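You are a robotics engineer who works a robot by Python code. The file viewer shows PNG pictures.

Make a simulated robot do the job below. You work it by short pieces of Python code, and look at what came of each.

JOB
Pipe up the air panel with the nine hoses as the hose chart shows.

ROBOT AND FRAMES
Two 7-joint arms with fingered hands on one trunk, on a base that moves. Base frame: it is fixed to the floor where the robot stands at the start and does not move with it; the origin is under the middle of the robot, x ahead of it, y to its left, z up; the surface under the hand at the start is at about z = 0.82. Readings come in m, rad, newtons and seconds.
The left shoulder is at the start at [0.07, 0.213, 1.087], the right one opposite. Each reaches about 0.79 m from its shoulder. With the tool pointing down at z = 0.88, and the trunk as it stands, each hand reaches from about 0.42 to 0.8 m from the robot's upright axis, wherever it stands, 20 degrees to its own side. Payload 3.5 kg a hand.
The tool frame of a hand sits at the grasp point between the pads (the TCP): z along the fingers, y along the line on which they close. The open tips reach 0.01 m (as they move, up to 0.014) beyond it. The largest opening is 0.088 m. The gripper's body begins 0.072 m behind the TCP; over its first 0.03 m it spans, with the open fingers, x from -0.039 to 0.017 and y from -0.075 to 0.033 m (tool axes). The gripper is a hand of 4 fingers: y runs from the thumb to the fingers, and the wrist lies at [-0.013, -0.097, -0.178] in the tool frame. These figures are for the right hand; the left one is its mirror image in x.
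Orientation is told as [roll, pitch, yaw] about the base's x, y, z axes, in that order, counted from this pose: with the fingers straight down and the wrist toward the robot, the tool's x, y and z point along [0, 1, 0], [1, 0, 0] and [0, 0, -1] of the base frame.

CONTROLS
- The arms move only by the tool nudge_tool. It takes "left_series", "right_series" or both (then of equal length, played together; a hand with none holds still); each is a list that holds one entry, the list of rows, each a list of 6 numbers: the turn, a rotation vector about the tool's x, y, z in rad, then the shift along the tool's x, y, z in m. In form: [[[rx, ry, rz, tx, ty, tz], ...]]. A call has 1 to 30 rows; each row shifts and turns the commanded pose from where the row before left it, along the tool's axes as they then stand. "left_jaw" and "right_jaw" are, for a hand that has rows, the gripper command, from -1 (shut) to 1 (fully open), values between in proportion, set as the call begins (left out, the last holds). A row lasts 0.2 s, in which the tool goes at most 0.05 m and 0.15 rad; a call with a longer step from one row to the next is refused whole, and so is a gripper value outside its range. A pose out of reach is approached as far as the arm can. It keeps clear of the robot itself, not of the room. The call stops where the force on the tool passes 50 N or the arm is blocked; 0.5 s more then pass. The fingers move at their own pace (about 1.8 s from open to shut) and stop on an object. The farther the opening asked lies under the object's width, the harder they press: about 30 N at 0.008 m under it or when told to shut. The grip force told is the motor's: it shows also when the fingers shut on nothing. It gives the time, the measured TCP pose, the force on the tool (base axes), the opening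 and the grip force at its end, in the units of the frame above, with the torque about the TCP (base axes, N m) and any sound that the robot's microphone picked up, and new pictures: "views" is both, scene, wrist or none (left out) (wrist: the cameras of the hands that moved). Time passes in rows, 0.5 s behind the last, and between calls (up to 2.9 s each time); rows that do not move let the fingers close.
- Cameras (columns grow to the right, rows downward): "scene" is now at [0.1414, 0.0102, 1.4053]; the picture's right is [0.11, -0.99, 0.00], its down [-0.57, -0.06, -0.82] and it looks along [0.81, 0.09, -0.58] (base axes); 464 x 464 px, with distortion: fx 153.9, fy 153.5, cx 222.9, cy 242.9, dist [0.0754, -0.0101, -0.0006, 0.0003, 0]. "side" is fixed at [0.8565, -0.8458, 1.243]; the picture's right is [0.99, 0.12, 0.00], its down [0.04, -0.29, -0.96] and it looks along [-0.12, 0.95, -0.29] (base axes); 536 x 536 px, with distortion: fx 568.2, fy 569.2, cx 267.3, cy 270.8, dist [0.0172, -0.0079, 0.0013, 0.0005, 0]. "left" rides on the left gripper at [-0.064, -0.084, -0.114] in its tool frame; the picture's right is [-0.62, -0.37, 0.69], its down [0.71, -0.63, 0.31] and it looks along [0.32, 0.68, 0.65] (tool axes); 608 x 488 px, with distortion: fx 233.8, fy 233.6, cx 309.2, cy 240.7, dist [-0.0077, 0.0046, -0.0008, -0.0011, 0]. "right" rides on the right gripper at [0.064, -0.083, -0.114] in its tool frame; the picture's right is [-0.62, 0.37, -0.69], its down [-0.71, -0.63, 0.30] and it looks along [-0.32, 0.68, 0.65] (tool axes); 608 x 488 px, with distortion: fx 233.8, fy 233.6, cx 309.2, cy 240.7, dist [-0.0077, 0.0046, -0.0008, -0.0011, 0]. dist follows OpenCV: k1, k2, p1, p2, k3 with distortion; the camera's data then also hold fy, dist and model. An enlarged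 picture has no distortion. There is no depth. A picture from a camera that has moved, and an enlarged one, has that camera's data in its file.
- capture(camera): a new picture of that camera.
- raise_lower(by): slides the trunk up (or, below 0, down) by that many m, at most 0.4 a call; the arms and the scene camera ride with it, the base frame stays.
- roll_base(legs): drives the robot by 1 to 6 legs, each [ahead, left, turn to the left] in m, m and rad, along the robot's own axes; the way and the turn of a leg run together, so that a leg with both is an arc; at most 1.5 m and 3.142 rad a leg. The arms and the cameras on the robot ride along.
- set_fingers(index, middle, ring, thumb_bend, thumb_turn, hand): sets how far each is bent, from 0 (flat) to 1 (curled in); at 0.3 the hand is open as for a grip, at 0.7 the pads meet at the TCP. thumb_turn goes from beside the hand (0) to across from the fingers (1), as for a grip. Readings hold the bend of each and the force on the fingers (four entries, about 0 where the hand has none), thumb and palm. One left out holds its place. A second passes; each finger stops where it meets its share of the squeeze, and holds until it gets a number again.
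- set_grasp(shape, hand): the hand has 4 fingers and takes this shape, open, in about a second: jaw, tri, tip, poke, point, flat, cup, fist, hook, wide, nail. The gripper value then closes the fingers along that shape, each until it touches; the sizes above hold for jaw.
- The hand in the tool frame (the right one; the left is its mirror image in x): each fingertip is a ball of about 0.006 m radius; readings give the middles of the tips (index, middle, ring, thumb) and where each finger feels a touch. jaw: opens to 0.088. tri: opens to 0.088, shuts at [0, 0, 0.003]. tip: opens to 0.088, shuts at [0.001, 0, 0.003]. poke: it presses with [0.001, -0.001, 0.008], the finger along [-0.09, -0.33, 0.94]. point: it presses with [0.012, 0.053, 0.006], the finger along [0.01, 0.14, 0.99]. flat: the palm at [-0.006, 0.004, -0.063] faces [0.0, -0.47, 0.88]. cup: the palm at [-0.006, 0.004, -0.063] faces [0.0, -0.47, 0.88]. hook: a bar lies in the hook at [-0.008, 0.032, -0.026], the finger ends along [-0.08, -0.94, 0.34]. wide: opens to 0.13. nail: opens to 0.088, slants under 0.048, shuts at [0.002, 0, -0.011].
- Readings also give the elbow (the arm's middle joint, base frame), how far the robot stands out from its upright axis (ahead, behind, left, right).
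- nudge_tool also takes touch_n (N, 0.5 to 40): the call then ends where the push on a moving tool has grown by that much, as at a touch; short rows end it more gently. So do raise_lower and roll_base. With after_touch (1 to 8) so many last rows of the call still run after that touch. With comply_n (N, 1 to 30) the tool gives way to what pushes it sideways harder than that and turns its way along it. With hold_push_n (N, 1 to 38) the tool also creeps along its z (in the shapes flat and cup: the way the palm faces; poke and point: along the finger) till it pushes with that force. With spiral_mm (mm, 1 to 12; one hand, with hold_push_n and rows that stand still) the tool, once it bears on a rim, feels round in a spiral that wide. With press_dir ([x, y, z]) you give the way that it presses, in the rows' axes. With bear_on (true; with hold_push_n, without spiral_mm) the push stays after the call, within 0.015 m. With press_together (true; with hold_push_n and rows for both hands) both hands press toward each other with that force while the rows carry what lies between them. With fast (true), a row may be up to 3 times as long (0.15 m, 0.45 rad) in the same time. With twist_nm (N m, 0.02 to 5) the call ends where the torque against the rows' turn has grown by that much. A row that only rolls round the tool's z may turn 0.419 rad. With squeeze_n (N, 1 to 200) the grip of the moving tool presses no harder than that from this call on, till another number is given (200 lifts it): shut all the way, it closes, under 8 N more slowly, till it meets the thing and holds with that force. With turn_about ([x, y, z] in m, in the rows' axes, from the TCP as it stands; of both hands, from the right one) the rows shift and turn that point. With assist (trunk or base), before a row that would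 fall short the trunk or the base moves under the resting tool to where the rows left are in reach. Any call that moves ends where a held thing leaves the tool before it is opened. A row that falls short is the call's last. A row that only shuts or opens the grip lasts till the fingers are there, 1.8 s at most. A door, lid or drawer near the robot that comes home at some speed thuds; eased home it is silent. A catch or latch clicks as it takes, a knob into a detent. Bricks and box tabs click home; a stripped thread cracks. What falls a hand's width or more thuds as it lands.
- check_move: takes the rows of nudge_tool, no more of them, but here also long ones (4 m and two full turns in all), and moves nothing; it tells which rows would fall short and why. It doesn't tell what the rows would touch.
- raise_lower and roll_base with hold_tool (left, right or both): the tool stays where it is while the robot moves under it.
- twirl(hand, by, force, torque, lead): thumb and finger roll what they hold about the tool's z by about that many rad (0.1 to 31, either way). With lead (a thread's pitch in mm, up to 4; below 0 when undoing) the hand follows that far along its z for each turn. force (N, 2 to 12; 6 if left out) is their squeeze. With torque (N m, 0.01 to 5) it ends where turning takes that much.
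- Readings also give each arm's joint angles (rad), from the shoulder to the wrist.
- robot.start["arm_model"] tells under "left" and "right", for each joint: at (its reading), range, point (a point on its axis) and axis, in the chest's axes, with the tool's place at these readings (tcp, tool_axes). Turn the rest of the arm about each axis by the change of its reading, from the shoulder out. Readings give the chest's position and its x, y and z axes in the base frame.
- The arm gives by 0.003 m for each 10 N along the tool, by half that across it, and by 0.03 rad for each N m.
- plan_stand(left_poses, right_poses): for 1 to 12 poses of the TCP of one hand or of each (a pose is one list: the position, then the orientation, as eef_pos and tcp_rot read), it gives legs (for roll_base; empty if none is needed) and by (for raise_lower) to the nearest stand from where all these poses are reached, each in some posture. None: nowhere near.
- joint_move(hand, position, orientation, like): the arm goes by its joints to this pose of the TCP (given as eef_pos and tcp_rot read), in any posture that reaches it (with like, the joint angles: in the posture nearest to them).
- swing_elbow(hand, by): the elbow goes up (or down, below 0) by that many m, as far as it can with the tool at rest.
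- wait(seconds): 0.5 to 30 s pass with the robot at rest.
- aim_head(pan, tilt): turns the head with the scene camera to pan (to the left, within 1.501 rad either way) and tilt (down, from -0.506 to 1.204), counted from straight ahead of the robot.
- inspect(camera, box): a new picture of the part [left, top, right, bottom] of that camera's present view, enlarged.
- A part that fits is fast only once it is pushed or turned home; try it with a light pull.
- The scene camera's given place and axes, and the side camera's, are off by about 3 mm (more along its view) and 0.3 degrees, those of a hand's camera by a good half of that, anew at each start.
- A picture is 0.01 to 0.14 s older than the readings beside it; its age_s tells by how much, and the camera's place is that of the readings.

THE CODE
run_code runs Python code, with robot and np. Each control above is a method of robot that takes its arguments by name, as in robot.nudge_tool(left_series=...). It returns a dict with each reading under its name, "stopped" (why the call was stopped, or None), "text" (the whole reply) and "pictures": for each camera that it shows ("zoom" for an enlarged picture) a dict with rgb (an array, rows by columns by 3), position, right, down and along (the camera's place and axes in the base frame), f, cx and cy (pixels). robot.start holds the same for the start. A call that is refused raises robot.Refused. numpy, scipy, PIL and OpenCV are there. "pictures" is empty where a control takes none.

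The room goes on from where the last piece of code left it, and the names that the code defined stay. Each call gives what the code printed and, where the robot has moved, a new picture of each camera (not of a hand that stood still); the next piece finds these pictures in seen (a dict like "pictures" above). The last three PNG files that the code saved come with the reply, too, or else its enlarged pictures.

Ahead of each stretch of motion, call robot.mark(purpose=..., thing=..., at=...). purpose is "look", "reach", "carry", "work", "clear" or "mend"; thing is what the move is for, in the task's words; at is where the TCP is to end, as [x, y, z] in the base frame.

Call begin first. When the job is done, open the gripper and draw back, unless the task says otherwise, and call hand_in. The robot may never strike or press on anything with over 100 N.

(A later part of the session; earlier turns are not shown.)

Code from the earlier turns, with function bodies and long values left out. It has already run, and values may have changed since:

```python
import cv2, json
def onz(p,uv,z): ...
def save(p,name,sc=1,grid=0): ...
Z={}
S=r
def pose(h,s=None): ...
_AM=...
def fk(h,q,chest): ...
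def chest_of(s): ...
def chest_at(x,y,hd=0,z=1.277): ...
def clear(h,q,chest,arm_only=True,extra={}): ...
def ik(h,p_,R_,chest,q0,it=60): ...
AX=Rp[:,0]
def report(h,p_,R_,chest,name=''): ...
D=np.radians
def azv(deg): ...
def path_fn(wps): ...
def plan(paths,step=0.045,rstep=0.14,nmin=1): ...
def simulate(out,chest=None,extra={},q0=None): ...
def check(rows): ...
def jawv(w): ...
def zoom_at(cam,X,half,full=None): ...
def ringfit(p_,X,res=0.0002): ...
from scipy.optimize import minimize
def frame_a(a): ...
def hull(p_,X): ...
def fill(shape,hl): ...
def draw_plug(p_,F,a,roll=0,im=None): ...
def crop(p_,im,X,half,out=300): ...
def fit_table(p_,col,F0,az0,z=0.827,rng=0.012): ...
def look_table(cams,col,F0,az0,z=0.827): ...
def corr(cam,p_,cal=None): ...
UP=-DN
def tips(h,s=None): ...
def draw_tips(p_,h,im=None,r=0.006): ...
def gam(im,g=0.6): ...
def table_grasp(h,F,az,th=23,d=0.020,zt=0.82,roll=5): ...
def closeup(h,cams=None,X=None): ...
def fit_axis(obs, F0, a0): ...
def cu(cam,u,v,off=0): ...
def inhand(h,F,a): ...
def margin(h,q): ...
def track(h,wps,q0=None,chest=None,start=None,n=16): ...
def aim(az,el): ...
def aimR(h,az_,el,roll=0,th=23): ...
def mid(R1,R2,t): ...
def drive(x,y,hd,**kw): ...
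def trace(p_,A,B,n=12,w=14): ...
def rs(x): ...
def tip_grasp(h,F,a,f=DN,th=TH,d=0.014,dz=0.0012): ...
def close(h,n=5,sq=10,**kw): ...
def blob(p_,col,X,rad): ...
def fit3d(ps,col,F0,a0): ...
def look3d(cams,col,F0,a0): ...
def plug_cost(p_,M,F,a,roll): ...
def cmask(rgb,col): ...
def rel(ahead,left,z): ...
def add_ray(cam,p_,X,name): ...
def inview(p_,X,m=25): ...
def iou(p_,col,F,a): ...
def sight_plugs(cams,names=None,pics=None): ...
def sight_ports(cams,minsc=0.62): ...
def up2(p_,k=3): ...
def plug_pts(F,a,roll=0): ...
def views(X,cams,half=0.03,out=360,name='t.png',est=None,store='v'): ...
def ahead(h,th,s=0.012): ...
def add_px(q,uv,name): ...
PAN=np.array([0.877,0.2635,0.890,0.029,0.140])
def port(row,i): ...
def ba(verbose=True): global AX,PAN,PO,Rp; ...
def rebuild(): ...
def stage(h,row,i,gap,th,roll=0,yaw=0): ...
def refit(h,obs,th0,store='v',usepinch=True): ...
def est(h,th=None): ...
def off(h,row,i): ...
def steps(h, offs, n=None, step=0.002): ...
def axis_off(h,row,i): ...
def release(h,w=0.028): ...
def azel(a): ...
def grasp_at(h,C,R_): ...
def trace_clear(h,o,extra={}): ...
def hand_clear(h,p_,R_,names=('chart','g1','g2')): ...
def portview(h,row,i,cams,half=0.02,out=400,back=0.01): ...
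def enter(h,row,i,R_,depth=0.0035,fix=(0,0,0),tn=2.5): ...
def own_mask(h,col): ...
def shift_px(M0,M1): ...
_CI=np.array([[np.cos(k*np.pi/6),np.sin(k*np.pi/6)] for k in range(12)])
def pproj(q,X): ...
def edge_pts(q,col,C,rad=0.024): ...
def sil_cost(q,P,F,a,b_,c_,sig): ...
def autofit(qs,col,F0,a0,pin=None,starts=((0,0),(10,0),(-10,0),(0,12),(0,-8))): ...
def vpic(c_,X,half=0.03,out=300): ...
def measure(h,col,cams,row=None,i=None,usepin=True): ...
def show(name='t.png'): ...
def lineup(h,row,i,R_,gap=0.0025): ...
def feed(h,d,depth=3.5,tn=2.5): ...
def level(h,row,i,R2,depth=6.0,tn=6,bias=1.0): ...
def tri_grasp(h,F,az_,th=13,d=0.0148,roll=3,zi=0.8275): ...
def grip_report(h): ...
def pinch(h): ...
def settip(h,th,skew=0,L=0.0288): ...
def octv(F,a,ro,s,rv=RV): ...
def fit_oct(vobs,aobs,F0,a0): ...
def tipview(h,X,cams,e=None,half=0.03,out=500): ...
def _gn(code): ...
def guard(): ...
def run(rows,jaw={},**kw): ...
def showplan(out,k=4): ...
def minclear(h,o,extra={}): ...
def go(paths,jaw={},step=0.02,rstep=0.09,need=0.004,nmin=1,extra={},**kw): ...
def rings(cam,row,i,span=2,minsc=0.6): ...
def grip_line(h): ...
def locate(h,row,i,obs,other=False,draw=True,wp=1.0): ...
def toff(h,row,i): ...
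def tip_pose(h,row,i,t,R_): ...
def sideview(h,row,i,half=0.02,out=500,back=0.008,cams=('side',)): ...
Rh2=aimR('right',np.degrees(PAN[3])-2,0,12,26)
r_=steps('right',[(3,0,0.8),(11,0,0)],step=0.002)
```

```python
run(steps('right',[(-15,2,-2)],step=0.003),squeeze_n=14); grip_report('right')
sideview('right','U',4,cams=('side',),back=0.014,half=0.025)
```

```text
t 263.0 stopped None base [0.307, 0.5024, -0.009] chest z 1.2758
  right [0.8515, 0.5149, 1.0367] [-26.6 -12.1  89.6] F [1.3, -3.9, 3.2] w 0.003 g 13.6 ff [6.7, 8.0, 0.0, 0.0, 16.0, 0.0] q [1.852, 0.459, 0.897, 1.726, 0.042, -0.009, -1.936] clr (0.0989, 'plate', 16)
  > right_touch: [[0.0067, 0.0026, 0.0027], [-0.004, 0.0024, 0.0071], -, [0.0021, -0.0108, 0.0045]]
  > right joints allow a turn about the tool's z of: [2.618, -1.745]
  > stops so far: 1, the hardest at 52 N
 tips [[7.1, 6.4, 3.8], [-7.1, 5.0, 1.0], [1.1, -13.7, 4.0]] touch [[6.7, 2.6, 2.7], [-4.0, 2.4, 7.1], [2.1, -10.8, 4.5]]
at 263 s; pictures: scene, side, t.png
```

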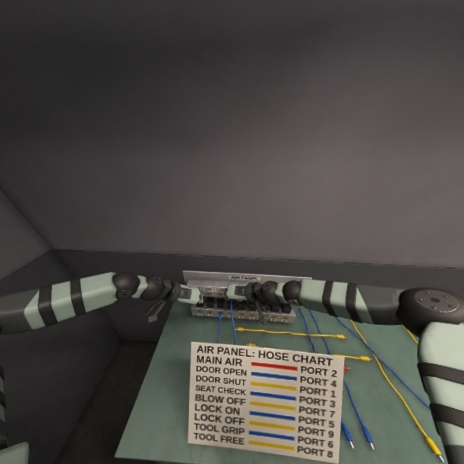

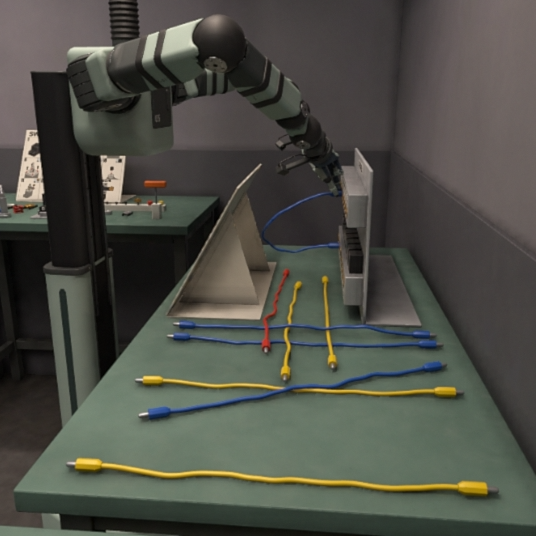

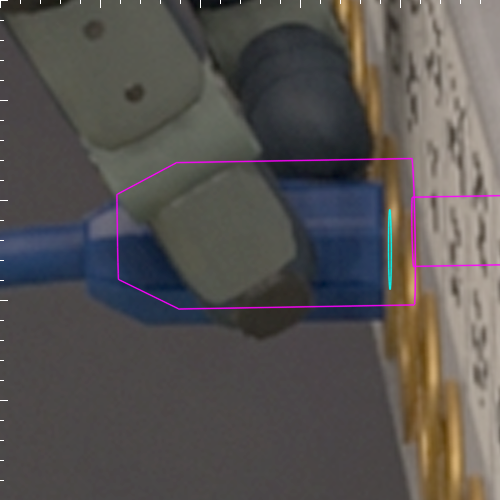

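```python
run(steps('right',[(-5,2,-1.5)],step=0.0025),touch_n=8)
print('pull N',np.array(S['right_contact_force'])@AX)
im1=views(port('U',4)-AX*0.014,['side'],half=0.025,out=400,name=None)
im2=views(np.array([0.745,0.07,0.829]),['side','scene'],half=0.05,out=400,name=None)
save(np.hstack([im1,im2]),'t.png')
```

```text
t 263.9 stopped None base [0.3068, 0.5024, -0.009] chest z 1.2749
  right [0.8476, 0.5163, 1.0354] [-27.  -12.1  89.3] F [6.1, -5.3, 4.2] w 0.0029 g 14.1 ff [6.2, 8.1, 0.0, 0.0, 16.7, 0.1] q [1.852, 0.461, 0.895, 1.742, 0.038, 0.014, -1.937] clr (0.0993, 'up', 16)
  > right_touch: [[0.0078, 0.0022, 0.0027], [-0.0034, 0.0025, 0.0067], -, [-0.0003, -0.0106, 0.0035]]
  > right joints allow a turn about the tool's z of: [2.618, -1.745]
  > stops so far: 1, the hardest at 52 N
pull N 5.935015832668301
at 264 s; pictures: scene, side, t.png
```

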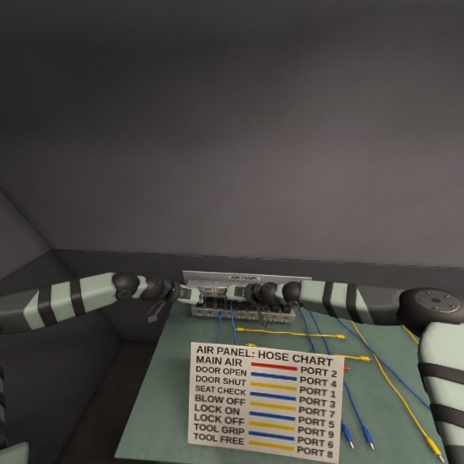

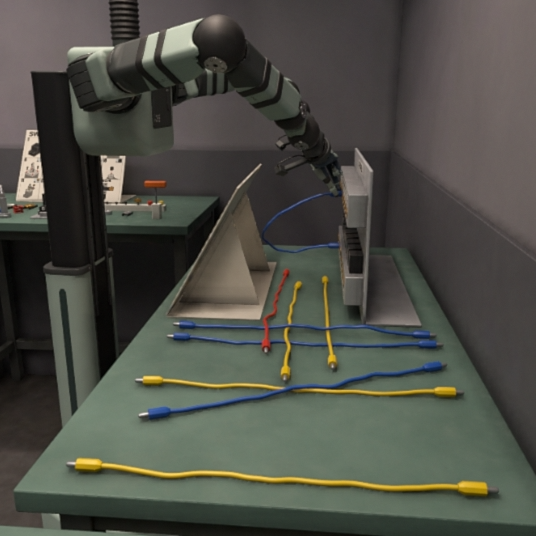

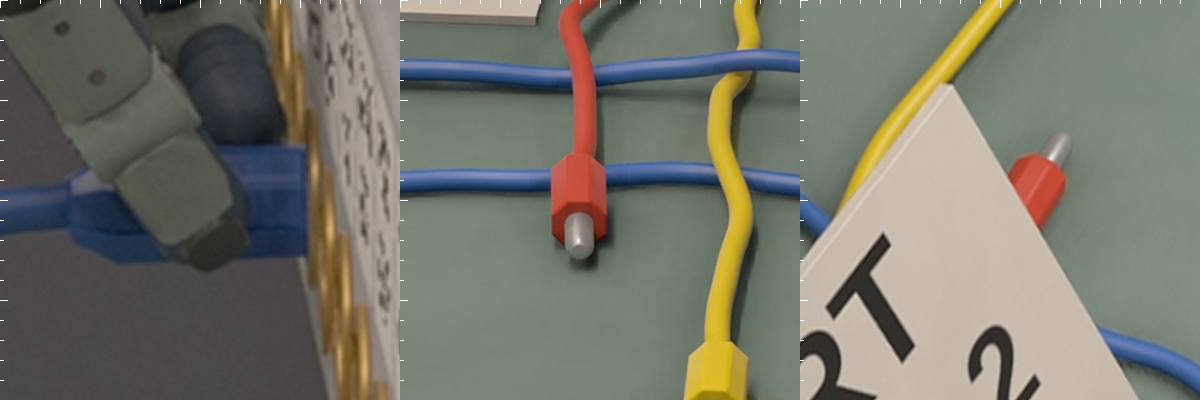

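```python
Fr,ar,e_=fit_axis([(Z['v_side'],(180,252),.014),(Z['v_side'],(179,223),0),(Z['v_scene'],(262,136),.014),(Z['v_scene'],(243,170),0)],np.array([0.745,0.06,0.827]),azv(-90)); print(Fr,azel(ar),e_)
def standtest(x,y,hd,L):
    print('stand',x,y,hd)
    for n,h,(p_,R_) in L: report(h,p_,R_,chest_at(x,y,D(hd)),n)
pickR=grasp_at('right',Fr-ar*0.014,aimR('right',-90,-5,0,5))
pullR=(np.array([0.68,-0.35,0.99]),aimR('right',-90,30,0,5))
pickL=tip_grasp('left',np.array([0.71,0.06,0.827]),azv(90))
hiL=(np.array([0.77,0.16,1.17]),aimR('left',60,30,0,32)); hiR=(np.array([0.77,-0.22,1.17]),aimR('right',-60,35,0,5))
for st in ((0.15,-0.05,0),(0.22,-0.05,0),(0.28,-0.03,0)):
    standtest(*st,[('pickR','right',pickR),('pullR','right',pullR),('pickL','left',pickL),('hiL','left',hiL),('hiR','right',hiR)])
```

```text
[0.7412 0.0567 0.8286] (-80.1, -8.5) 0.809728704296553
stand 0.15 -0.05 0
pickR right none
pullR right 17 best (0.2838, 'table', 16) 0.42 [ 2.01  0.33  0.54  1.84  1.04  0.56 -0.32] elbow [ 0.49 -0.34  1.38] | worst 0.2838
pickL left 18 best (0.1056, 'chart', 10) 0.56 [ 0.85  0.16  1.8   1.12  0.32  1.41 -1.88] elbow [0.45 0.18 1.09] | worst 0.1056
hiL left 17 best (0.186, 'chart', 16) 0.25 [ 2.42 -0.15  0.31  1.82  0.74  0.43 -0.71] elbow [0.43 0.11 1.48] | worst 0.186
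hiR right 24 best (0.4061, 'chart', 16) 0.63 [ 2.34  0.23  0.71  1.68  0.84  0.23 -0.96] elbow [ 0.44 -0.31  1.47] | worst 0.4061
stand 0.22 -0.05 0
pickR right 21 best (0.1058, 'chart', 16) 0.11 [ 1.16 -0.29  1.31  0.8   0.83  0.75 -0.64] elbow [ 0.54 -0.15  1.16] | worst 0.1058
pullR right 14 best (0.2838, 'table', 16) 0.37 [2.1  0.19 0.39 2.15 1.06 0.62 0.04] elbow [ 0.55 -0.31  1.4 ] | worst 0.2838
pickL left 10 best (0.1295, 'table', 16) 0.09 [ 1.46 -0.31  0.58  1.26  1.21  0.45  0.04] elbow [0.56 0.06 1.22] | worst 0.1295
hiL left 18 best (0.186, 'chart', 16) 0.33 [ 2.5  -0.07  0.49  2.11  0.99  0.54 -0.54] elbow [0.49 0.13 1.5 ] | worst 0.186
hiR right 23 best (0.4061, 'chart', 16) 0.46 [ 2.43  0.31  0.81  2.    1.01  0.33 -0.78] elbow [ 0.49 -0.33  1.48] | worst 0.4061
stand 0.28 -0.03 0
pickR right 22 best (0.1058, 'chart', 16) 0.23 [ 1.16 -0.17  1.31  1.18  1.03  0.93 -0.34] elbow [ 0.61 -0.17  1.16] | worst 0.1018
pullR right 7 best (0.2838, 'table', 16) 0.14 [2.05 0.28 0.42 2.37 1.3  0.76 0.29] elbow [ 0.62 -0.31  1.39] | worst 0.258
pickL left 3 best (0.0292, 'chart', 8) 0.23 [ 0.65  0.25  1.81  1.58  0.58  1.78 -1.56] elbow [0.53 0.23 1.05] | worst 0.0263
hiL left 13 best (0.1861, 'chart', 16) 0.18 [ 2.61 -0.23  0.58  2.33  1.09  0.47 -0.22] elbow [0.51 0.1  1.51] | worst 0.186
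hiR right 14 best (0.4062, 'chart', 16) 0.25 [ 2.48  0.43  0.89  2.27  1.17  0.38 -0.63] elbow [ 0.53 -0.35  1.49] | worst 0.4061
at 264 s; pictures: none, as the robot has not moved
```

```python
def tracktest(h,wps,chest,q,start=None,n=14):
    # follow waypoints from a given posture; returns end posture, least clearance, worst error, least joint margin
    cur=start or fk(h,q,chest)[:2]; rng=_AM[h]['rng']; res=[]
    for w in wps:
        P,Rs=path_fn([cur,w])(np.linspace(0,1,n)); cm=(9,);em=0;mm=9
        for p_,R_ in zip(P[1:],Rs[1:]):
            q,e=ik(h,p_,R_,chest,q); em=max(em,e); cm=min(cm,clear(h,q,chest,False),key=lambda t:t[0]); mm=min(mm,np.minimum(q-rng[:,0],rng[:,1]-q).min())
        res.append('[%.0f%s%d e%.0f m%.2f]'%(cm[0]*1000,cm[1][:2],cm[2],em*1000,mm)); cur=w
    print('  ',h,' '.join(res),q.round(2)); return q
def up_(w,d): return (w[0]+UP*d,w[1])
trR=(rel(0.49,-0.08,1.15),aimR('right',-50,0,10,12)); trL=(rel(0.47,0.20,1.16),aimR('left',45,0,10,25))
qR=tracktest('right',[(pose('right')[0]+[-0.02,0,0.04],pose('right')[1]),trR],chest_of(S),np.array(S['right_joint angles']))
qL=tracktest('left',[trL],chest_of(S),np.array(S['left_joint angles']))
pickR=grasp_at('right',Fr-ar*0.014,aimR('right',-80,-8,0,8))
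for st in ((0.2,0.0),(0.24,0.0),(0.24,0.05),(0.2,0.08),(0.27,0.08)):
    print(st); ch=chest_at(*st,0)
    tracktest('right',[up_(pickR,0.05),pickR,up_(pickR,0.05),pullR,hiR],ch,qR)
    tracktest('left',[(np.array([0.72,0.08,1.1]),pickL[1]),up_(pickL,0.05),pickL,(np.array([0.72,0.08,1.1]),pickL[1]),hiL],ch,qL)
```

```text
right [9up25 e0 m0.65] [48ch19 e0 m0.32] [ 2.33  0.62  0.99  2.19  0.7   0.3  -0.82]
   left [46up25 e0 m0.13] [ 2.22  1.14  1.22  2.38  0.97  0.36 -1.26]
(0.2, 0.0)
   right [63ch19 e0 m0.24] [36ta28 e0 m0.20] [40ta28 e0 m0.20] [88ch19 e0 m0.31] [196ta28 e0 m0.37] [ 2.4   0.49  0.78  1.95  0.95  0.37 -1.  ]
   left [101ch27 e0 m0.05] [75ta28 e0 m0.04] [25ta28 e0 m0.03] [45ta28 e0 m0.04] [128ch19 e0 m0.05] [ 2.32  0.    0.76  1.91  1.26  0.53 -0.64]
(0.24, 0.0)
   right [63ch19 e0 m0.25] [36ta28 e0 m0.21] [40ta28 e0 m0.21] [88ch19 e0 m0.25] [196ta28 e0 m0.26] [ 2.45  0.53  0.82  2.12  1.05  0.4  -0.89]
   left [99ch27 e0 m0.03] [75ta28 e0 m0.03] [25ta28 e0 m0.03] [45ta28 e0 m0.03] [128ch19 e0 m0.03] [ 2.38 -0.04  0.79  2.09  1.35  0.5  -0.44]
(0.24, 0.05)
   right [63ch19 e0 m0.33] [36ta28 e0 m0.36] [40ta28 e0 m0.37] [88ch19 e0 m0.34] [196ta28 e0 m0.28] [ 2.54  0.66  0.66  2.14  0.92  0.41 -1.06]
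   left [89ch27 e0 m0.04] [72ta28 e27 m0.04] [25ta28 e26 m0.04] [45ta28 e137 m0.04] [50ch7 e134 m0.03] [ 1.03  0.23  2.18  1.75  1.44  1.84 -1.77]
(0.2, 0.08)
   right [63ch19 e0 m0.34] [36ta28 e0 m0.45] [40ta28 e0 m0.45] [88ch19 e0 m0.52] [196ta28 e0 m0.45] [ 2.51  0.67  0.58  1.96  0.77  0.35 -1.24]
   left [85ch27 e20 m0.03] [75ta28 e39 m0.04] [25ta28 e0 m0.04] [45ta28 e93 m0.04] [88ch4 e89 m0.04] [ 1.12  0.07  2.26  1.53  1.4   1.83 -1.96]
(0.27, 0.08)
   right [63ch19 e0 m0.32] [36ta28 e0 m0.45] [40ta28 e0 m0.45] [88ch19 e0 m0.26] [196ta28 e0 m0.18] [ 2.68  0.77  0.54  2.26  0.89  0.43 -1.11]
   left [88ch27 e18 m0.03] [67ta28 e54 m0.04] [25ta28 e53 m0.03] [45ta28 e159 m0.04] [29ch4 e156 m0.03] [ 1.12  0.13  2.08  1.6   1.44  1.8  -1.68]
at 264 s; pictures: none, as the robot has not moved
```

```python
trR=(rel(0.50,-0.14,1.15),aimR('right',-55,0,8,12)); trL=(rel(0.50,0.20,1.15),aimR('left',40,0,10,28))
robot.mark(purpose='clear',thing='blue hose at SEAT CHECK',at=trR[0].tolist())
release('right',0.028)
pr_,Rr_=pose('right'); pl_,Rl_=pose('left')
go({'right':[(pr_+[-0.018,-0.003,0.04],Rr_),(np.array([0.81,0.45,1.13]),mid(Rr_,trR[1],0.45)),trR],'left':[trL]},step=0.035,rstep=0.13)
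robot.mark(purpose='reach',thing='red hose, near plug',at=pickR[0].tolist())
drive(0.24,0.22,0)
```

```text
t 266.9 stopped None base [0.3068, 0.5024, -0.009] chest z 1.2754
  right [0.8521, 0.5149, 1.0383] [-27.2 -12.1  88.9] F [-0.3, 0.1, 0.5] w 0.0282 g 0.2 ff [0.0, 0.5, 0.0, 0.0, 0.1, 0.0] q [1.859, 0.463, 0.894, 1.738, 0.038, 0.016, -1.936] clr (0.1019, 'plate', 16)
  > left_mean force: [-0.23, -0.07, 0.06]
  > right_mean force: [-0.48, -0.55, -0.25]
  > right_touch: [-, [-0.0098, 0.0209, 0.0094], -, -]
  > right joints allow a turn about the tool's z of: [2.443, -1.745]
  > stops so far: 1, the hardest at 52 N
t 269.7 stopped None base [0.3068, 0.5024, -0.009] chest z 1.2766
  right [0.8014, 0.3608, 1.1445] [-11.6  -7.2  35.9] F [-0.4, -0.1, 0.9] w 0.0275 g 0.0 ff [0.0, 0.0, 0.0, 0.0, 0.0, 0.0] q [2.391, 0.747, 0.888, 2.189, 0.714, 0.23, -0.894] clr (0.1856, 'chart', 16)
  left [0.8071, 0.6963, 1.1488] [ 27.7 -10.  -50.1] F [0.8, 0.4, 0.0] w 0.0281 g 0.0 ff [0.0, 0.0, 0.1, 0.0, 0.1, 0.0] q [2.155, 1.122, 1.18, 2.281, 0.822, 0.368, -1.478] clr (0.1976, 'chart', 16)
  > left joints allow a turn about the tool's z of: [2.269, -0.524]
  > right joints allow a turn about the tool's z of: [2.443, -2.793]
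  > stops so far: 1, the hardest at 52 N
  off plan mm [-4.1  2.9 -5.5] deg 1.3
  off plan mm [-1.5 -1.6 -1.2] deg 0.3
t 272.3 stopped None base [0.2381, 0.2168, 0.002] chest z 1.2755
  left [0.7388, 0.4132, 1.1512] [ 28.2 -10.  -49.6] F [0.3, 0.5, 0.1] w 0.0281 g 0.1 ff [0.1, 0.0, 0.1, 0.0, 0.0, 0.0] q [2.157, 1.121, 1.18, 2.285, 0.822, 0.375, -1.477] clr (0.1781, 'chart', 16)
  right [0.7348, 0.0784, 1.1441] [-11.7  -7.4  36.4] F [0.4, 0.2, 0.4] w 0.0275 g 0.0 ff [0.0, 0.1, 0.0, 0.0, 0.0, 0.0] q [2.391, 0.747, 0.887, 2.189, 0.712, 0.23, -0.895] clr (0.2489, 'chart', 16)
  > stops so far: 1, the hardest at 52 N
at 272 s; pictures: scene, right, left, side
```

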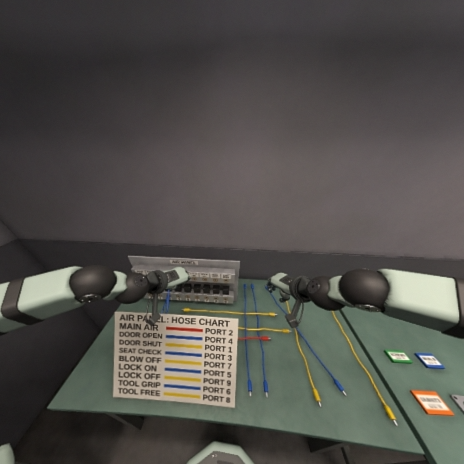

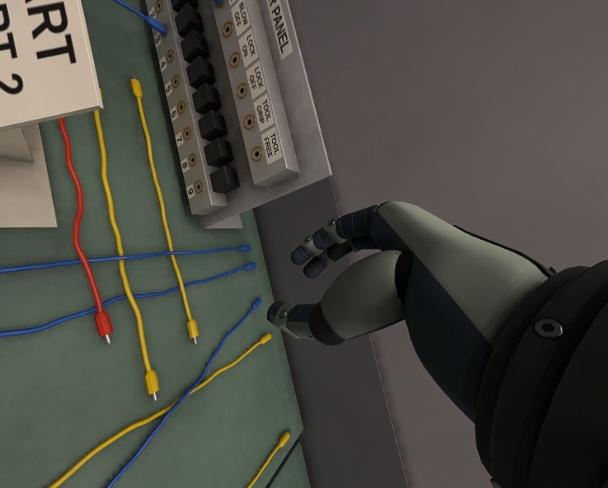

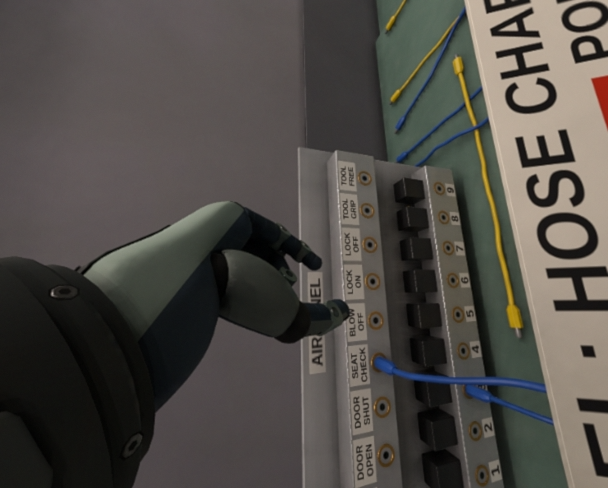

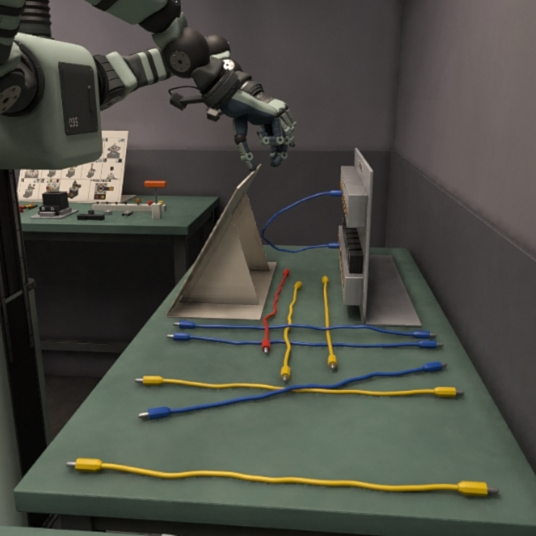

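```python
pickR=grasp_at('right',Fr-ar*0.014,aimR('right',-83,-8,0,8))
go({'right':[up_(pickR,0.10),up_(pickR,0.022)]},{'right':jawv(0.026)},step=0.04,rstep=0.13)
im=views(Fr-ar*0.008,['side','right','scene'],half=0.03,out=500,est=(Fr,ar))
```

```text
t 274.7 stopped None base [0.2381, 0.2168, 0.002] chest z 1.2801
  right [0.7374, 0.0688, 0.8561] [-0.2  0.3  7.2] F [-0.2, 0.4, -0.3] w 0.0257 g 0.0 ff [0.0, 0.1, 0.0, 0.0, 0.0, 0.1] q [1.614, 0.483, 0.717, 1.775, 0.389, 0.67, -0.614] clr (0.1185, 'chart', 16)
  > right joints allow a turn about the tool's z of: [1.92, -4.189]
  > stops so far: 1, the hardest at 52 N
  off plan mm [-1.4 -1.5  0.5] deg 0.4
at 275 s; pictures: scene, right, side, t.png
```

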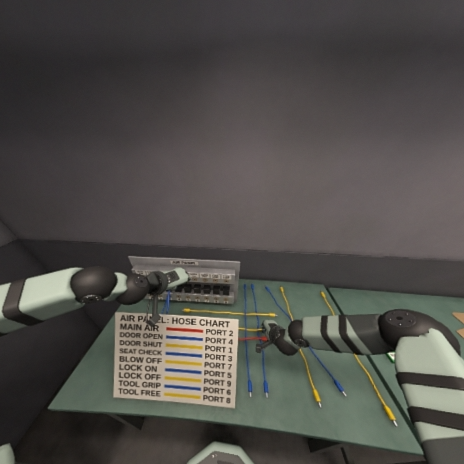

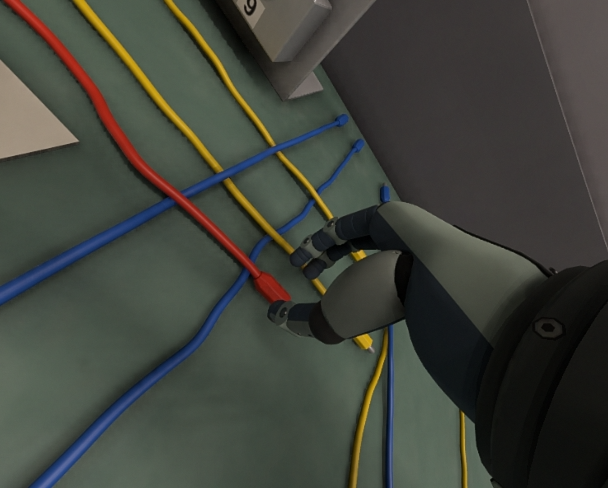

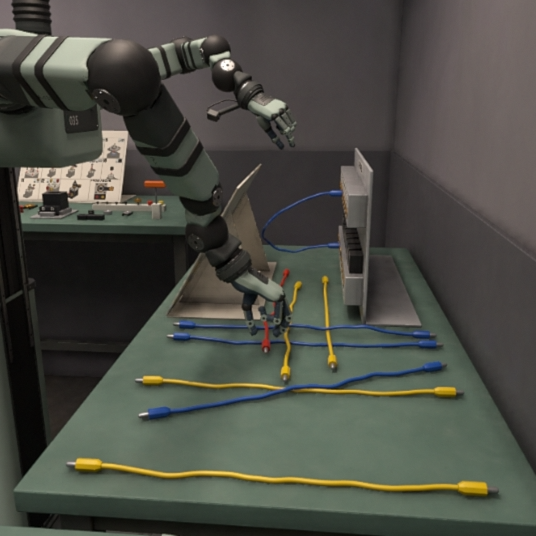

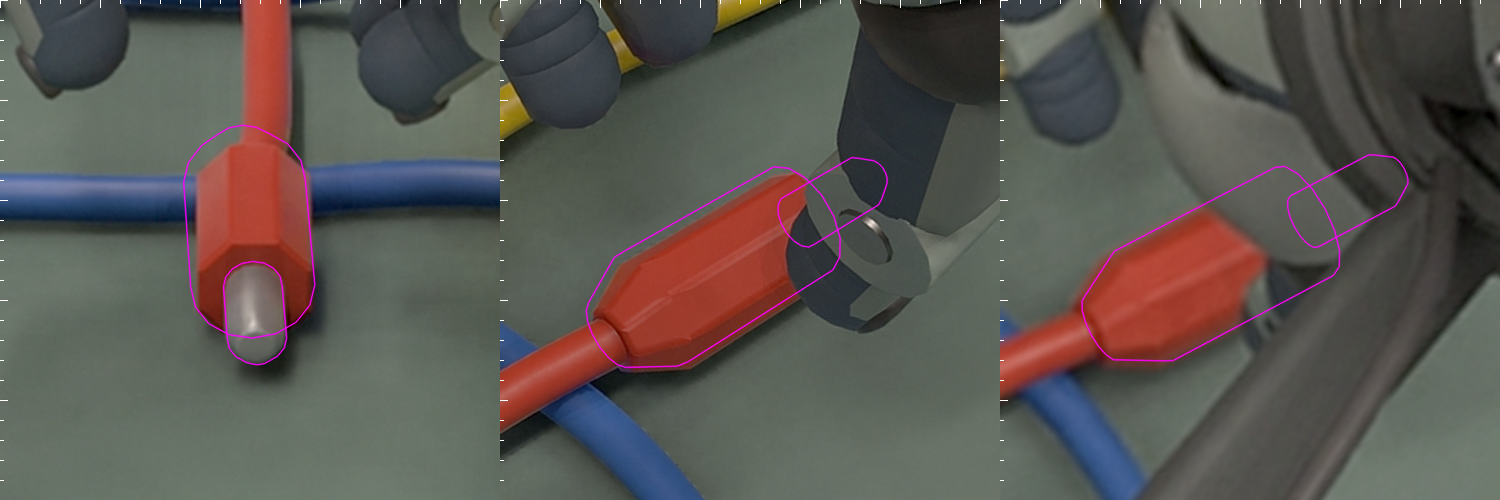

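```python
def sil2(q,P,F,a,b_,c_,sig,r=0.0072):
    ci=_CI[:,:1]*b_+_CI[:,1:]*c_
    X=np.vstack([F+ci*r,F-a*0.0235+ci*r,F-a*0.0298+ci*0.0043,F-a*0.0298,F-a*0.05]); uv=pproj(q,X)
    Hl=uv[:36][cv2.convexHull(uv[:36].astype(np.float32),returnPoints=False).ravel()]; E=np.roll(Hl,-1,0)-Hl; N=np.c_[E[:,1],-E[:,0]]; N/=np.linalg.norm(N,axis=1)[:,None]+1e-9
    d=((P@N.T)-(Hl*N).sum(1)).max(1)*q['_mm']
    t=uv[37]-uv[36]; t/=np.linalg.norm(t); w=(P-uv[36])*q['_mm']; s=w@t; lat=np.abs(w@[-t[1],t[0]])
    hose=(s>-1)&(lat<4.2+0.45*np.maximum(s,0))&(d>0)
    return float(np.sum(np.where(hose,0,np.where(d>0,np.minimum(d/sig,2.5)**2*0.35,0)-np.exp(-0.5*(d/sig)**2))))
def findplug(col,F0,a0,cams,pts=(),flat=False,store='v',draw=True,shift=True):
    # one plug pose for all cameras; each camera may be off by about a mm in its picture; returns the pose as the first camera sees it
    qs=[Z[store+'_'+c] for c in cams]; C0=F0-a0*0.015; Ps=[edge_pts(q,col,C0) for q in qs]; a0,b0,c0=frame_a(a0); n=len(qs)
    def un(x):
        a=a0+(x[3]*b0+x[4]*c0)/20; C=C0+x[:3]/1000
        if flat: a=a*[1,1,0]; C=np.array([C[0],C[1],0.827])
        a,b_,c_=frame_a(a); return C+a*0.015,a,b_,c_
    def sh(x,k): return (x[3+2*k]*qs[k]['right']+x[4+2*k]*qs[k]['down'])/1000 if k and shift else 0
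    def f(x,sig):
        F,a,b_,c_=un(x); r_=sum(sil2(q,P,F+sh(x,k),a,b_,c_,sig) for k,(q,P) in enumerate(zip(qs,Ps)) if len(P))
        for c,uv,s in pts:
            k=cams.index(c); r_+=6*np.sum(((pproj(qs[k],(F+sh(x,k)+a*s)[None])[0]-uv)*qs[k]['_mm'])**2)
        low=min(F[2],(F-a*0.0235)[2]); r_+=20*(max(0,0.827-low)*1000)**2
        return r_+4*np.sum(x[5:]**2)+(x[2]**2+x[4]**2 if flat else 0)
    x=np.zeros(3+2*n)
    for sig,st in ((2.0,2.0),(0.8,1.0),(0.45,0.4)):
        x=minimize(f,x,args=(sig,),method='Powell',options=dict(xtol=.03,ftol=1e-3,direc=np.eye(len(x))*st,maxfev=700)).x
    F,a,_,_=un(x); print(' plug F',F.round(4),'az,el',azel(a),'cam shifts',x[5:].round(1),'cost %.0f'%f(x,0.45))
    if draw: save(np.hstack([draw_plug(q,F+sh(x,k),a,im=gam(q['rgb'],0.7)) for k,q in enumerate(qs)]),'t.png')
    return F,a
def plug_pts(F,a,roll=0):
    a,b_,c_=frame_a(a); ci=np.array([np.cos(k*np.pi/8)*b_+np.sin(k*np.pi/8)*c_ for k in range(16)])
    body=np.vstack([F+ci*0.0072,F-a*0.0235+ci*0.0072,F-a*0.0298+ci*0.0043])
    stem=np.vstack([F+ci*0.0035,F+a*0.0115+ci*0.0035,F+a*0.014+ci*0.002])
    hose=np.vstack([F-a*0.0295+ci*0.003,F-a*0.038+ci*0.003])
    return body,stem,hose
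Fr,ar=findplug('r',Fr,ar,['right','side','scene'],[('side',(256,346),.014),('right',(108,335),-.0298)])
```

```text
plug F [0.7403 0.0563 0.8285] az,el (-81.9, -5.2) cam shifts [ 1.2  0.3 -1.5 -0.1] cost -193
at 275 s; pictures: t.png
```

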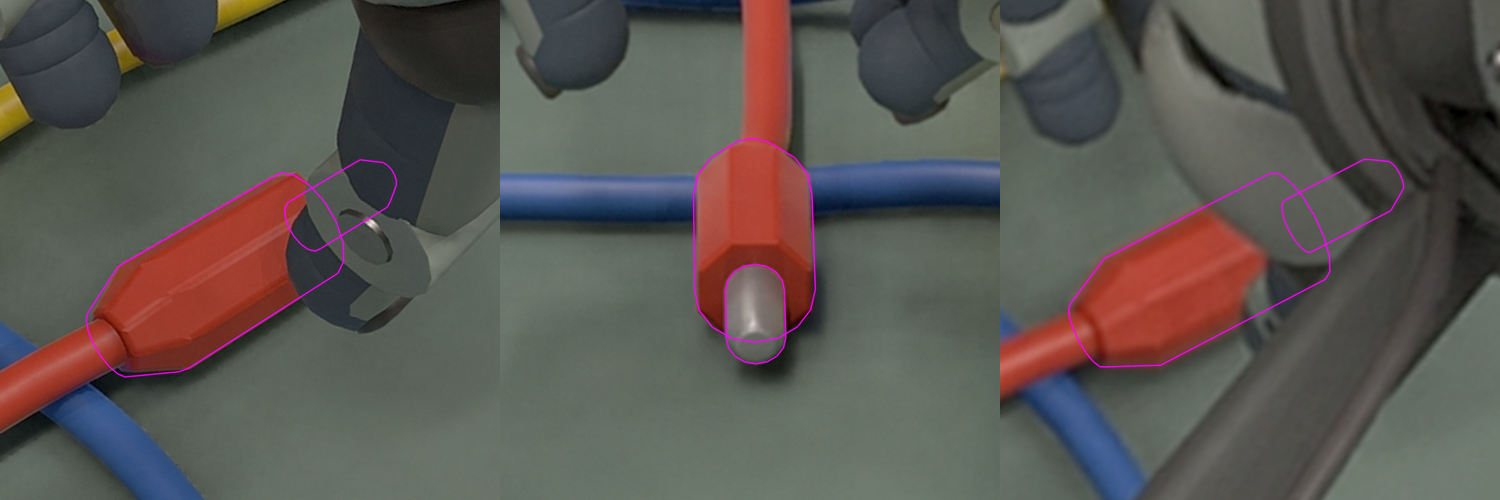

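```python
def pick(h,F,a,th=0,d=0.014,roll=0,sq=7,zc=0.8262,tn=2.5,el=0):
    R_=aimR(h,azel(a)[0],el,roll,th); C=np.array(F)-np.array(a)*d; C[2]=zc; p_,_=grasp_at(h,C,R_)
    go({h:[(p_+UP*0.009,R_),(p_,R_)]},step=0.005,rstep=0.05,touch_n=tn,need=0.002)
    print('  tips z',tips(h)[[0,1,3],2].round(4),'lateral miss mm',((pose(h)[0]-p_)*1000).round(1))
    close(h,n=4,sq=sq); grip_report(h); print('  tips z',tips(h)[[0,1,3],2].round(4))
pick('right',Fr,ar,th=0)
tipview('right',Fr-ar*0.012,['side','right'],out=450)
```

```text
t 277.2 stopped stopped in row 8 (right hand): the force on the tool changed by as much as was asked; the commanded pose now lies on the row's line, as far along as the tool got base [0.2381, 0.2168, 0.002] chest z 1.28
  right [0.7397, 0.0713, 0.831] [ 0.  -0.1  7.9] F [-0.1, 0.3, 0.5] w 0.0244 g 0.0 ff [0.1, 0.1, 0.0, 0.0, 0.0, 0.1] q [1.552, 0.45, 0.682, 1.696, 0.293, 0.661, -0.665] clr (0.1193, 'chart', 16)
  > right joints allow a turn about the tool's z of: [1.745, -2.618]
  > stops so far: 1, the hardest at 52 N
  > stopped in row 8 (right hand): the force on the tool changed by as much as was asked; the commanded pose now lies on the row's line, as far along as the tool got
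  off plan mm [1.3 1.2 1.8] deg 0.2
  tips z [0.8273 0.8273 0.8283] lateral miss mm [1.3 1.2 1.8]
t 279.7 stopped None base [0.2381, 0.2168, 0.002] chest z 1.2773
  right [0.7413, 0.0723, 0.8321] [ 0.  -0.2  7.8] F [0.5, 0.5, 1.4] w 0.0063 g 7.4 ff [4.7, 3.3, 0.1, 0.1, 8.3, 0.1] q [1.552, 0.449, 0.684, 1.695, 0.293, 0.663, -0.663] clr (0.118, 'chart', 16)
  > left_mean force: [-0.04, -0.13, -0.05]
  > right_mean force: [-0.01, -0.01, 0.65]
  > right_touch: [[0.0074, 0.005, 0.0035], [-0.0073, 0.0062, 0.0035], -, [-0.001, -0.007, 0.003]]
  > right joints allow a turn about the tool's z of: [1.745, -2.443]
  > stops so far: 1, the hardest at 52 N
 tips [[7.8, 9.1, 3.7], [-7.9, 10.0, 3.1], [-1.4, -11.6, 2.2]] touch [[7.4, 5.0, 3.5], [-7.3, 6.2, 3.5], [-1.0, -7.0, 3.0]]
  tips z [0.8284 0.829  0.8299]
at 280 s; pictures: scene, right, side, t.png
```

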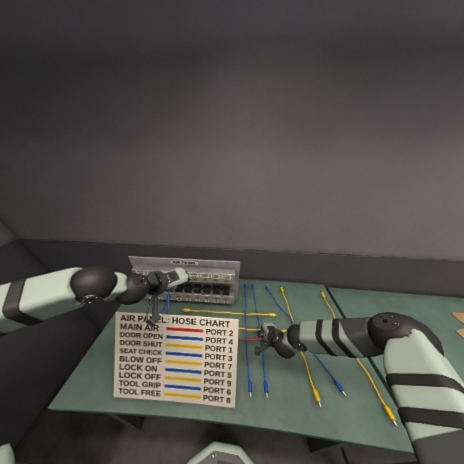

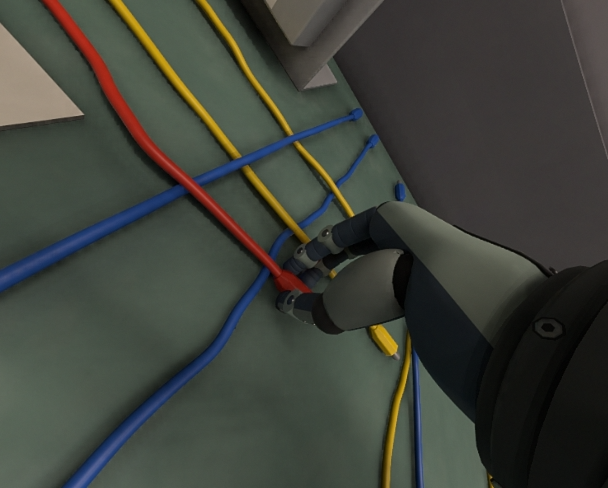

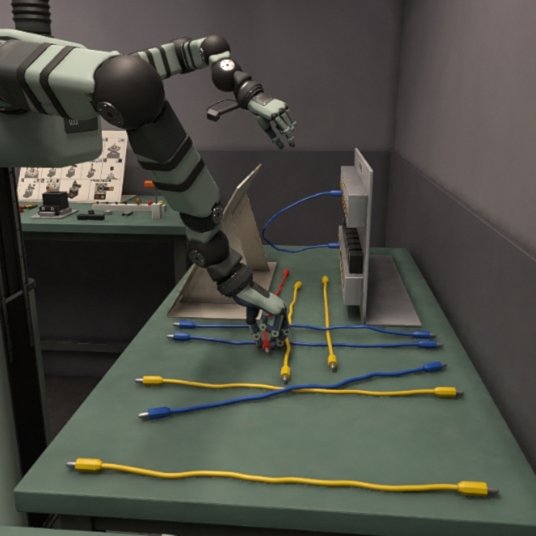

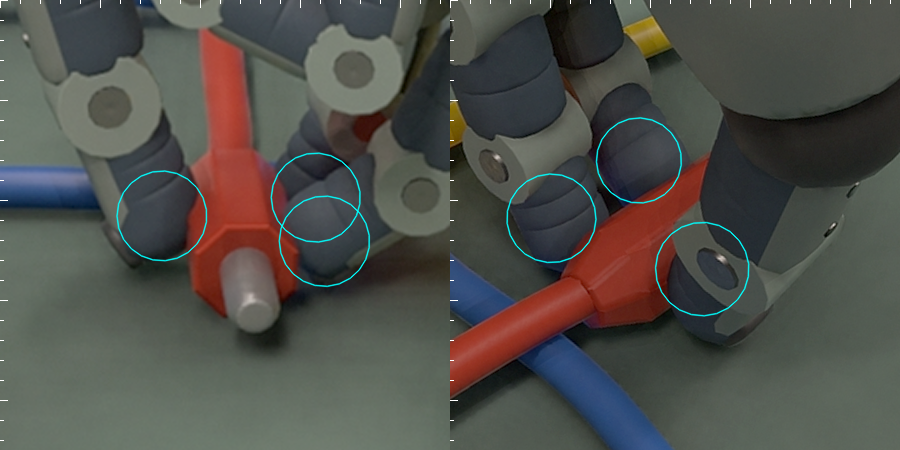

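```python
settip('right',5,skew=3,L=0.0295)
pr_,Rr_=pose('right')
wR=(rel(0.485,-0.24,0.96),aimR('right',-90,22,0,5))
robot.mark(purpose='carry',thing='red hose out of the gap',at=[0.685,-0.38,0.96])
go({'right':[(pr_+[0,-0.004,0.02],Rr_),wR]},step=0.02,rstep=0.08); grip_report('right')
drive(0.20,-0.14,0); grip_report('right')
```

```text
t 282.4 stopped None base [0.2381, 0.2168, 0.002] chest z 1.2789
  right [0.7232, -0.0225, 0.9574] [-27.    0.2   0.3] F [0.3, 0.5, 0.4] w 0.0066 g 7.1 ff [4.8, 2.9, 0.0, 0.0, 7.8, 0.0] q [1.873, 0.36, 0.75, 1.986, 1.237, 0.675, -0.082] clr (0.1276, 'chart', 14)
  > right_touch: [[0.0083, 0.0059, 0.0038], [-0.0071, 0.0068, 0.0033], -, [0.0, -0.0072, 0.0031]]
  > right joints allow a turn about the tool's z of: [1.571, -3.491]
  > stops so far: 1, the hardest at 52 N
  off plan mm [-0.4 -0.3 -2.6] deg 0.3
 tips [[7.8, 9.1, 3.7], [-7.9, 10.0, 3.1], [0.2, -11.9, 3.6]] touch [[8.3, 5.9, 3.8], [-7.1, 6.8, 3.3], [0.0, -7.2, 3.1]]
t 285.3 stopped None base [0.1982, -0.1411, -0.001] chest z 1.2781
  left [0.6988, 0.0565, 1.1504] [ 28.1 -10.1 -49.7] F [0.2, -0.2, -0.5] w 0.0281 g 0.0 ff [0.0, 0.0, 0.1, 0.0, 0.1, 0.1] q [2.155, 1.122, 1.178, 2.286, 0.82, 0.379, -1.478] clr (0.2176, 'chart', 16)
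  right [0.6831, -0.381, 0.9576] [-27.    0.2   0.2] F [0.5, -0.6, -0.8] w 0.0052 g 7.1 ff [4.9, 3.0, 0.1, 0.1, 7.8, 0.0] q [1.871, 0.36, 0.75, 1.986, 1.236, 0.675, -0.082] clr (0.2644, 'table', 16)
  > right_touch: [[0.0073, 0.0048, 0.0044], [-0.0069, 0.0051, 0.0034], -, [-0.0008, -0.0086, 0.003]]
  > stops so far: 1, the hardest at 52 N
 tips [[7.4, 9.3, 3.9], [-7.9, 10.0, 3.1], [-1.5, -11.4, 2.9]] touch [[7.3, 4.8, 4.4], [-6.9, 5.1, 3.4], [-0.8, -8.6, 3.0]]
at 285 s; pictures: scene, right, left, side
```

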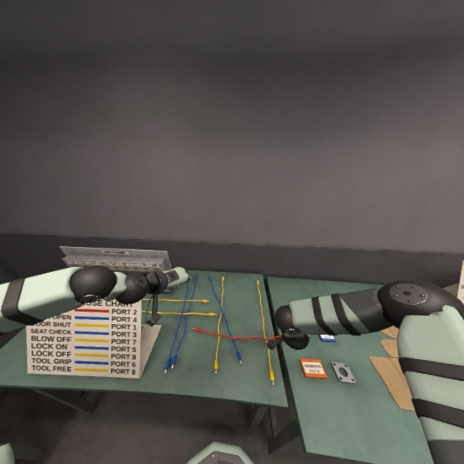

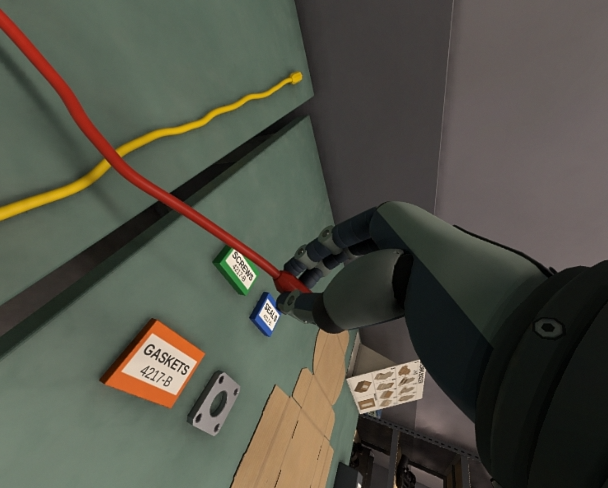

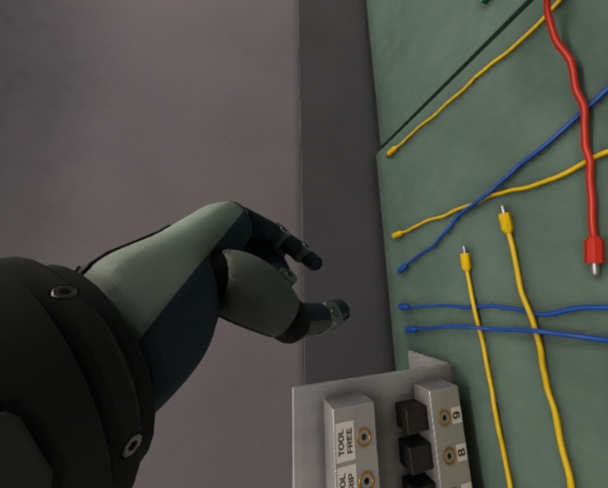

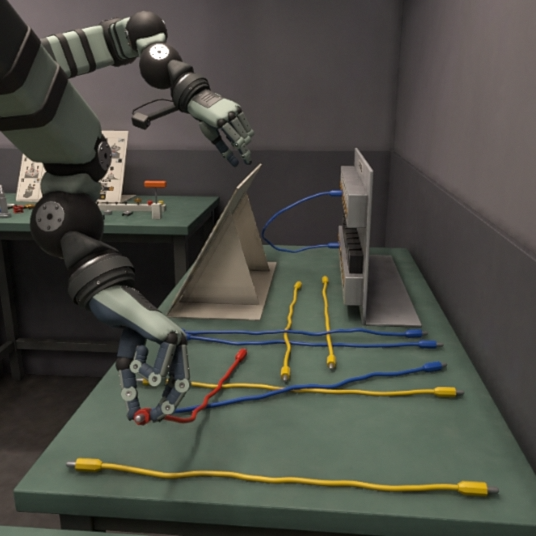

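```python
F0_=onz(corr('side',seen['side']),(242,351),0.827); print(F0_)
views(F0_,['left','side','scene'],half=0.035,out=350,name=None)
Fl,al=findplug('r',F0_+azv(80)*0.008,azv(80),['left','side','scene'],flat=True)
pickL=tip_grasp('left',Fl,al)
rows,out=plan({'left':[up_(pickL,0.12),up_(pickL,0.022)]},step=0.04,rstep=0.13); simulate(out)
```

```text
[0.7012 0.0451 0.827 ]
 plug F [0.703 0.039 0.827] az,el (81.4, 0.0) cam shifts [ 1.3 -0.2  1.1 -1.4] cost -232
 sim left n 11 err 0.0002 clear (0.0467, 'table', 28) limit margin 0.07 q [ 1.47  0.15  0.84  1.56  1.17  0.86 -0.33]
 arm-arm 0.129
at 285 s; pictures: t.png
```

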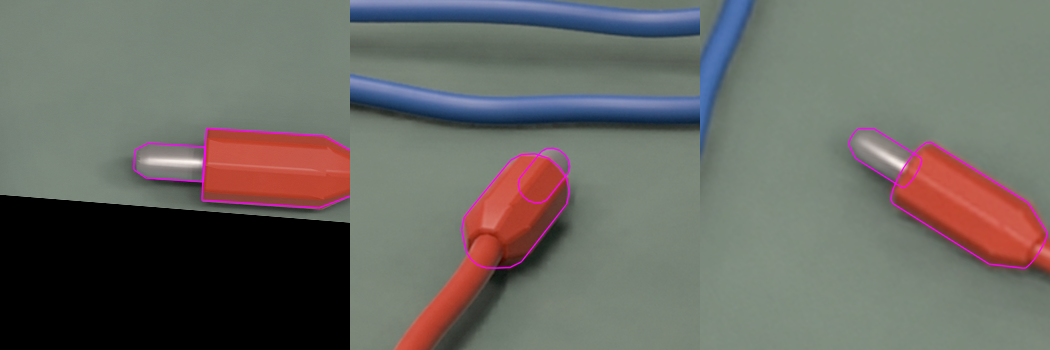

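```python
pickL=tip_grasp('left',Fl,al,th=24)
robot.mark(purpose='reach',thing='red hose, other plug',at=pickL[0].tolist())
go({'left':[up_(pickL,0.12),up_(pickL,0.022)]},{'left':jawv(0.026)},step=0.04,rstep=0.13)
views(Fl-al*0.008,['left','side'],half=0.03,out=400,name=None)
Fl,al=findplug('r',Fl,al,['left','side'])
```

```text
t 288.4 stopped None base [0.1983, -0.1411, -0.001] chest z 1.2766
  left [0.7026, 0.0247, 0.853] [24.2 -0.1 -8.8] F [-0.1, -0.7, -0.5] w 0.0267 g 0.3 ff [0.0, 0.1, 0.1, 0.0, 0.0, 0.0] q [1.545, 0.248, 0.806, 1.667, 0.976, 0.834, -0.389] clr (0.1465, 'chart', 8)
  > right_touch: [[0.0068, 0.0048, 0.0042], [-0.0064, 0.0057, 0.0027], -, [-0.0016, -0.0083, 0.0028]]
  > left joints allow a turn about the tool's z of: [2.793, -1.047]
  > stops so far: 1, the hardest at 52 N
  off plan mm [ 1.8  0.3 -0.1] deg 0.3
 plug F [0.7044 0.0392 0.8269] az,el (81.8, 0.0) cam shifts [-0.  -0.4] cost -170
at 288 s; pictures: scene, left, side, t.png
```

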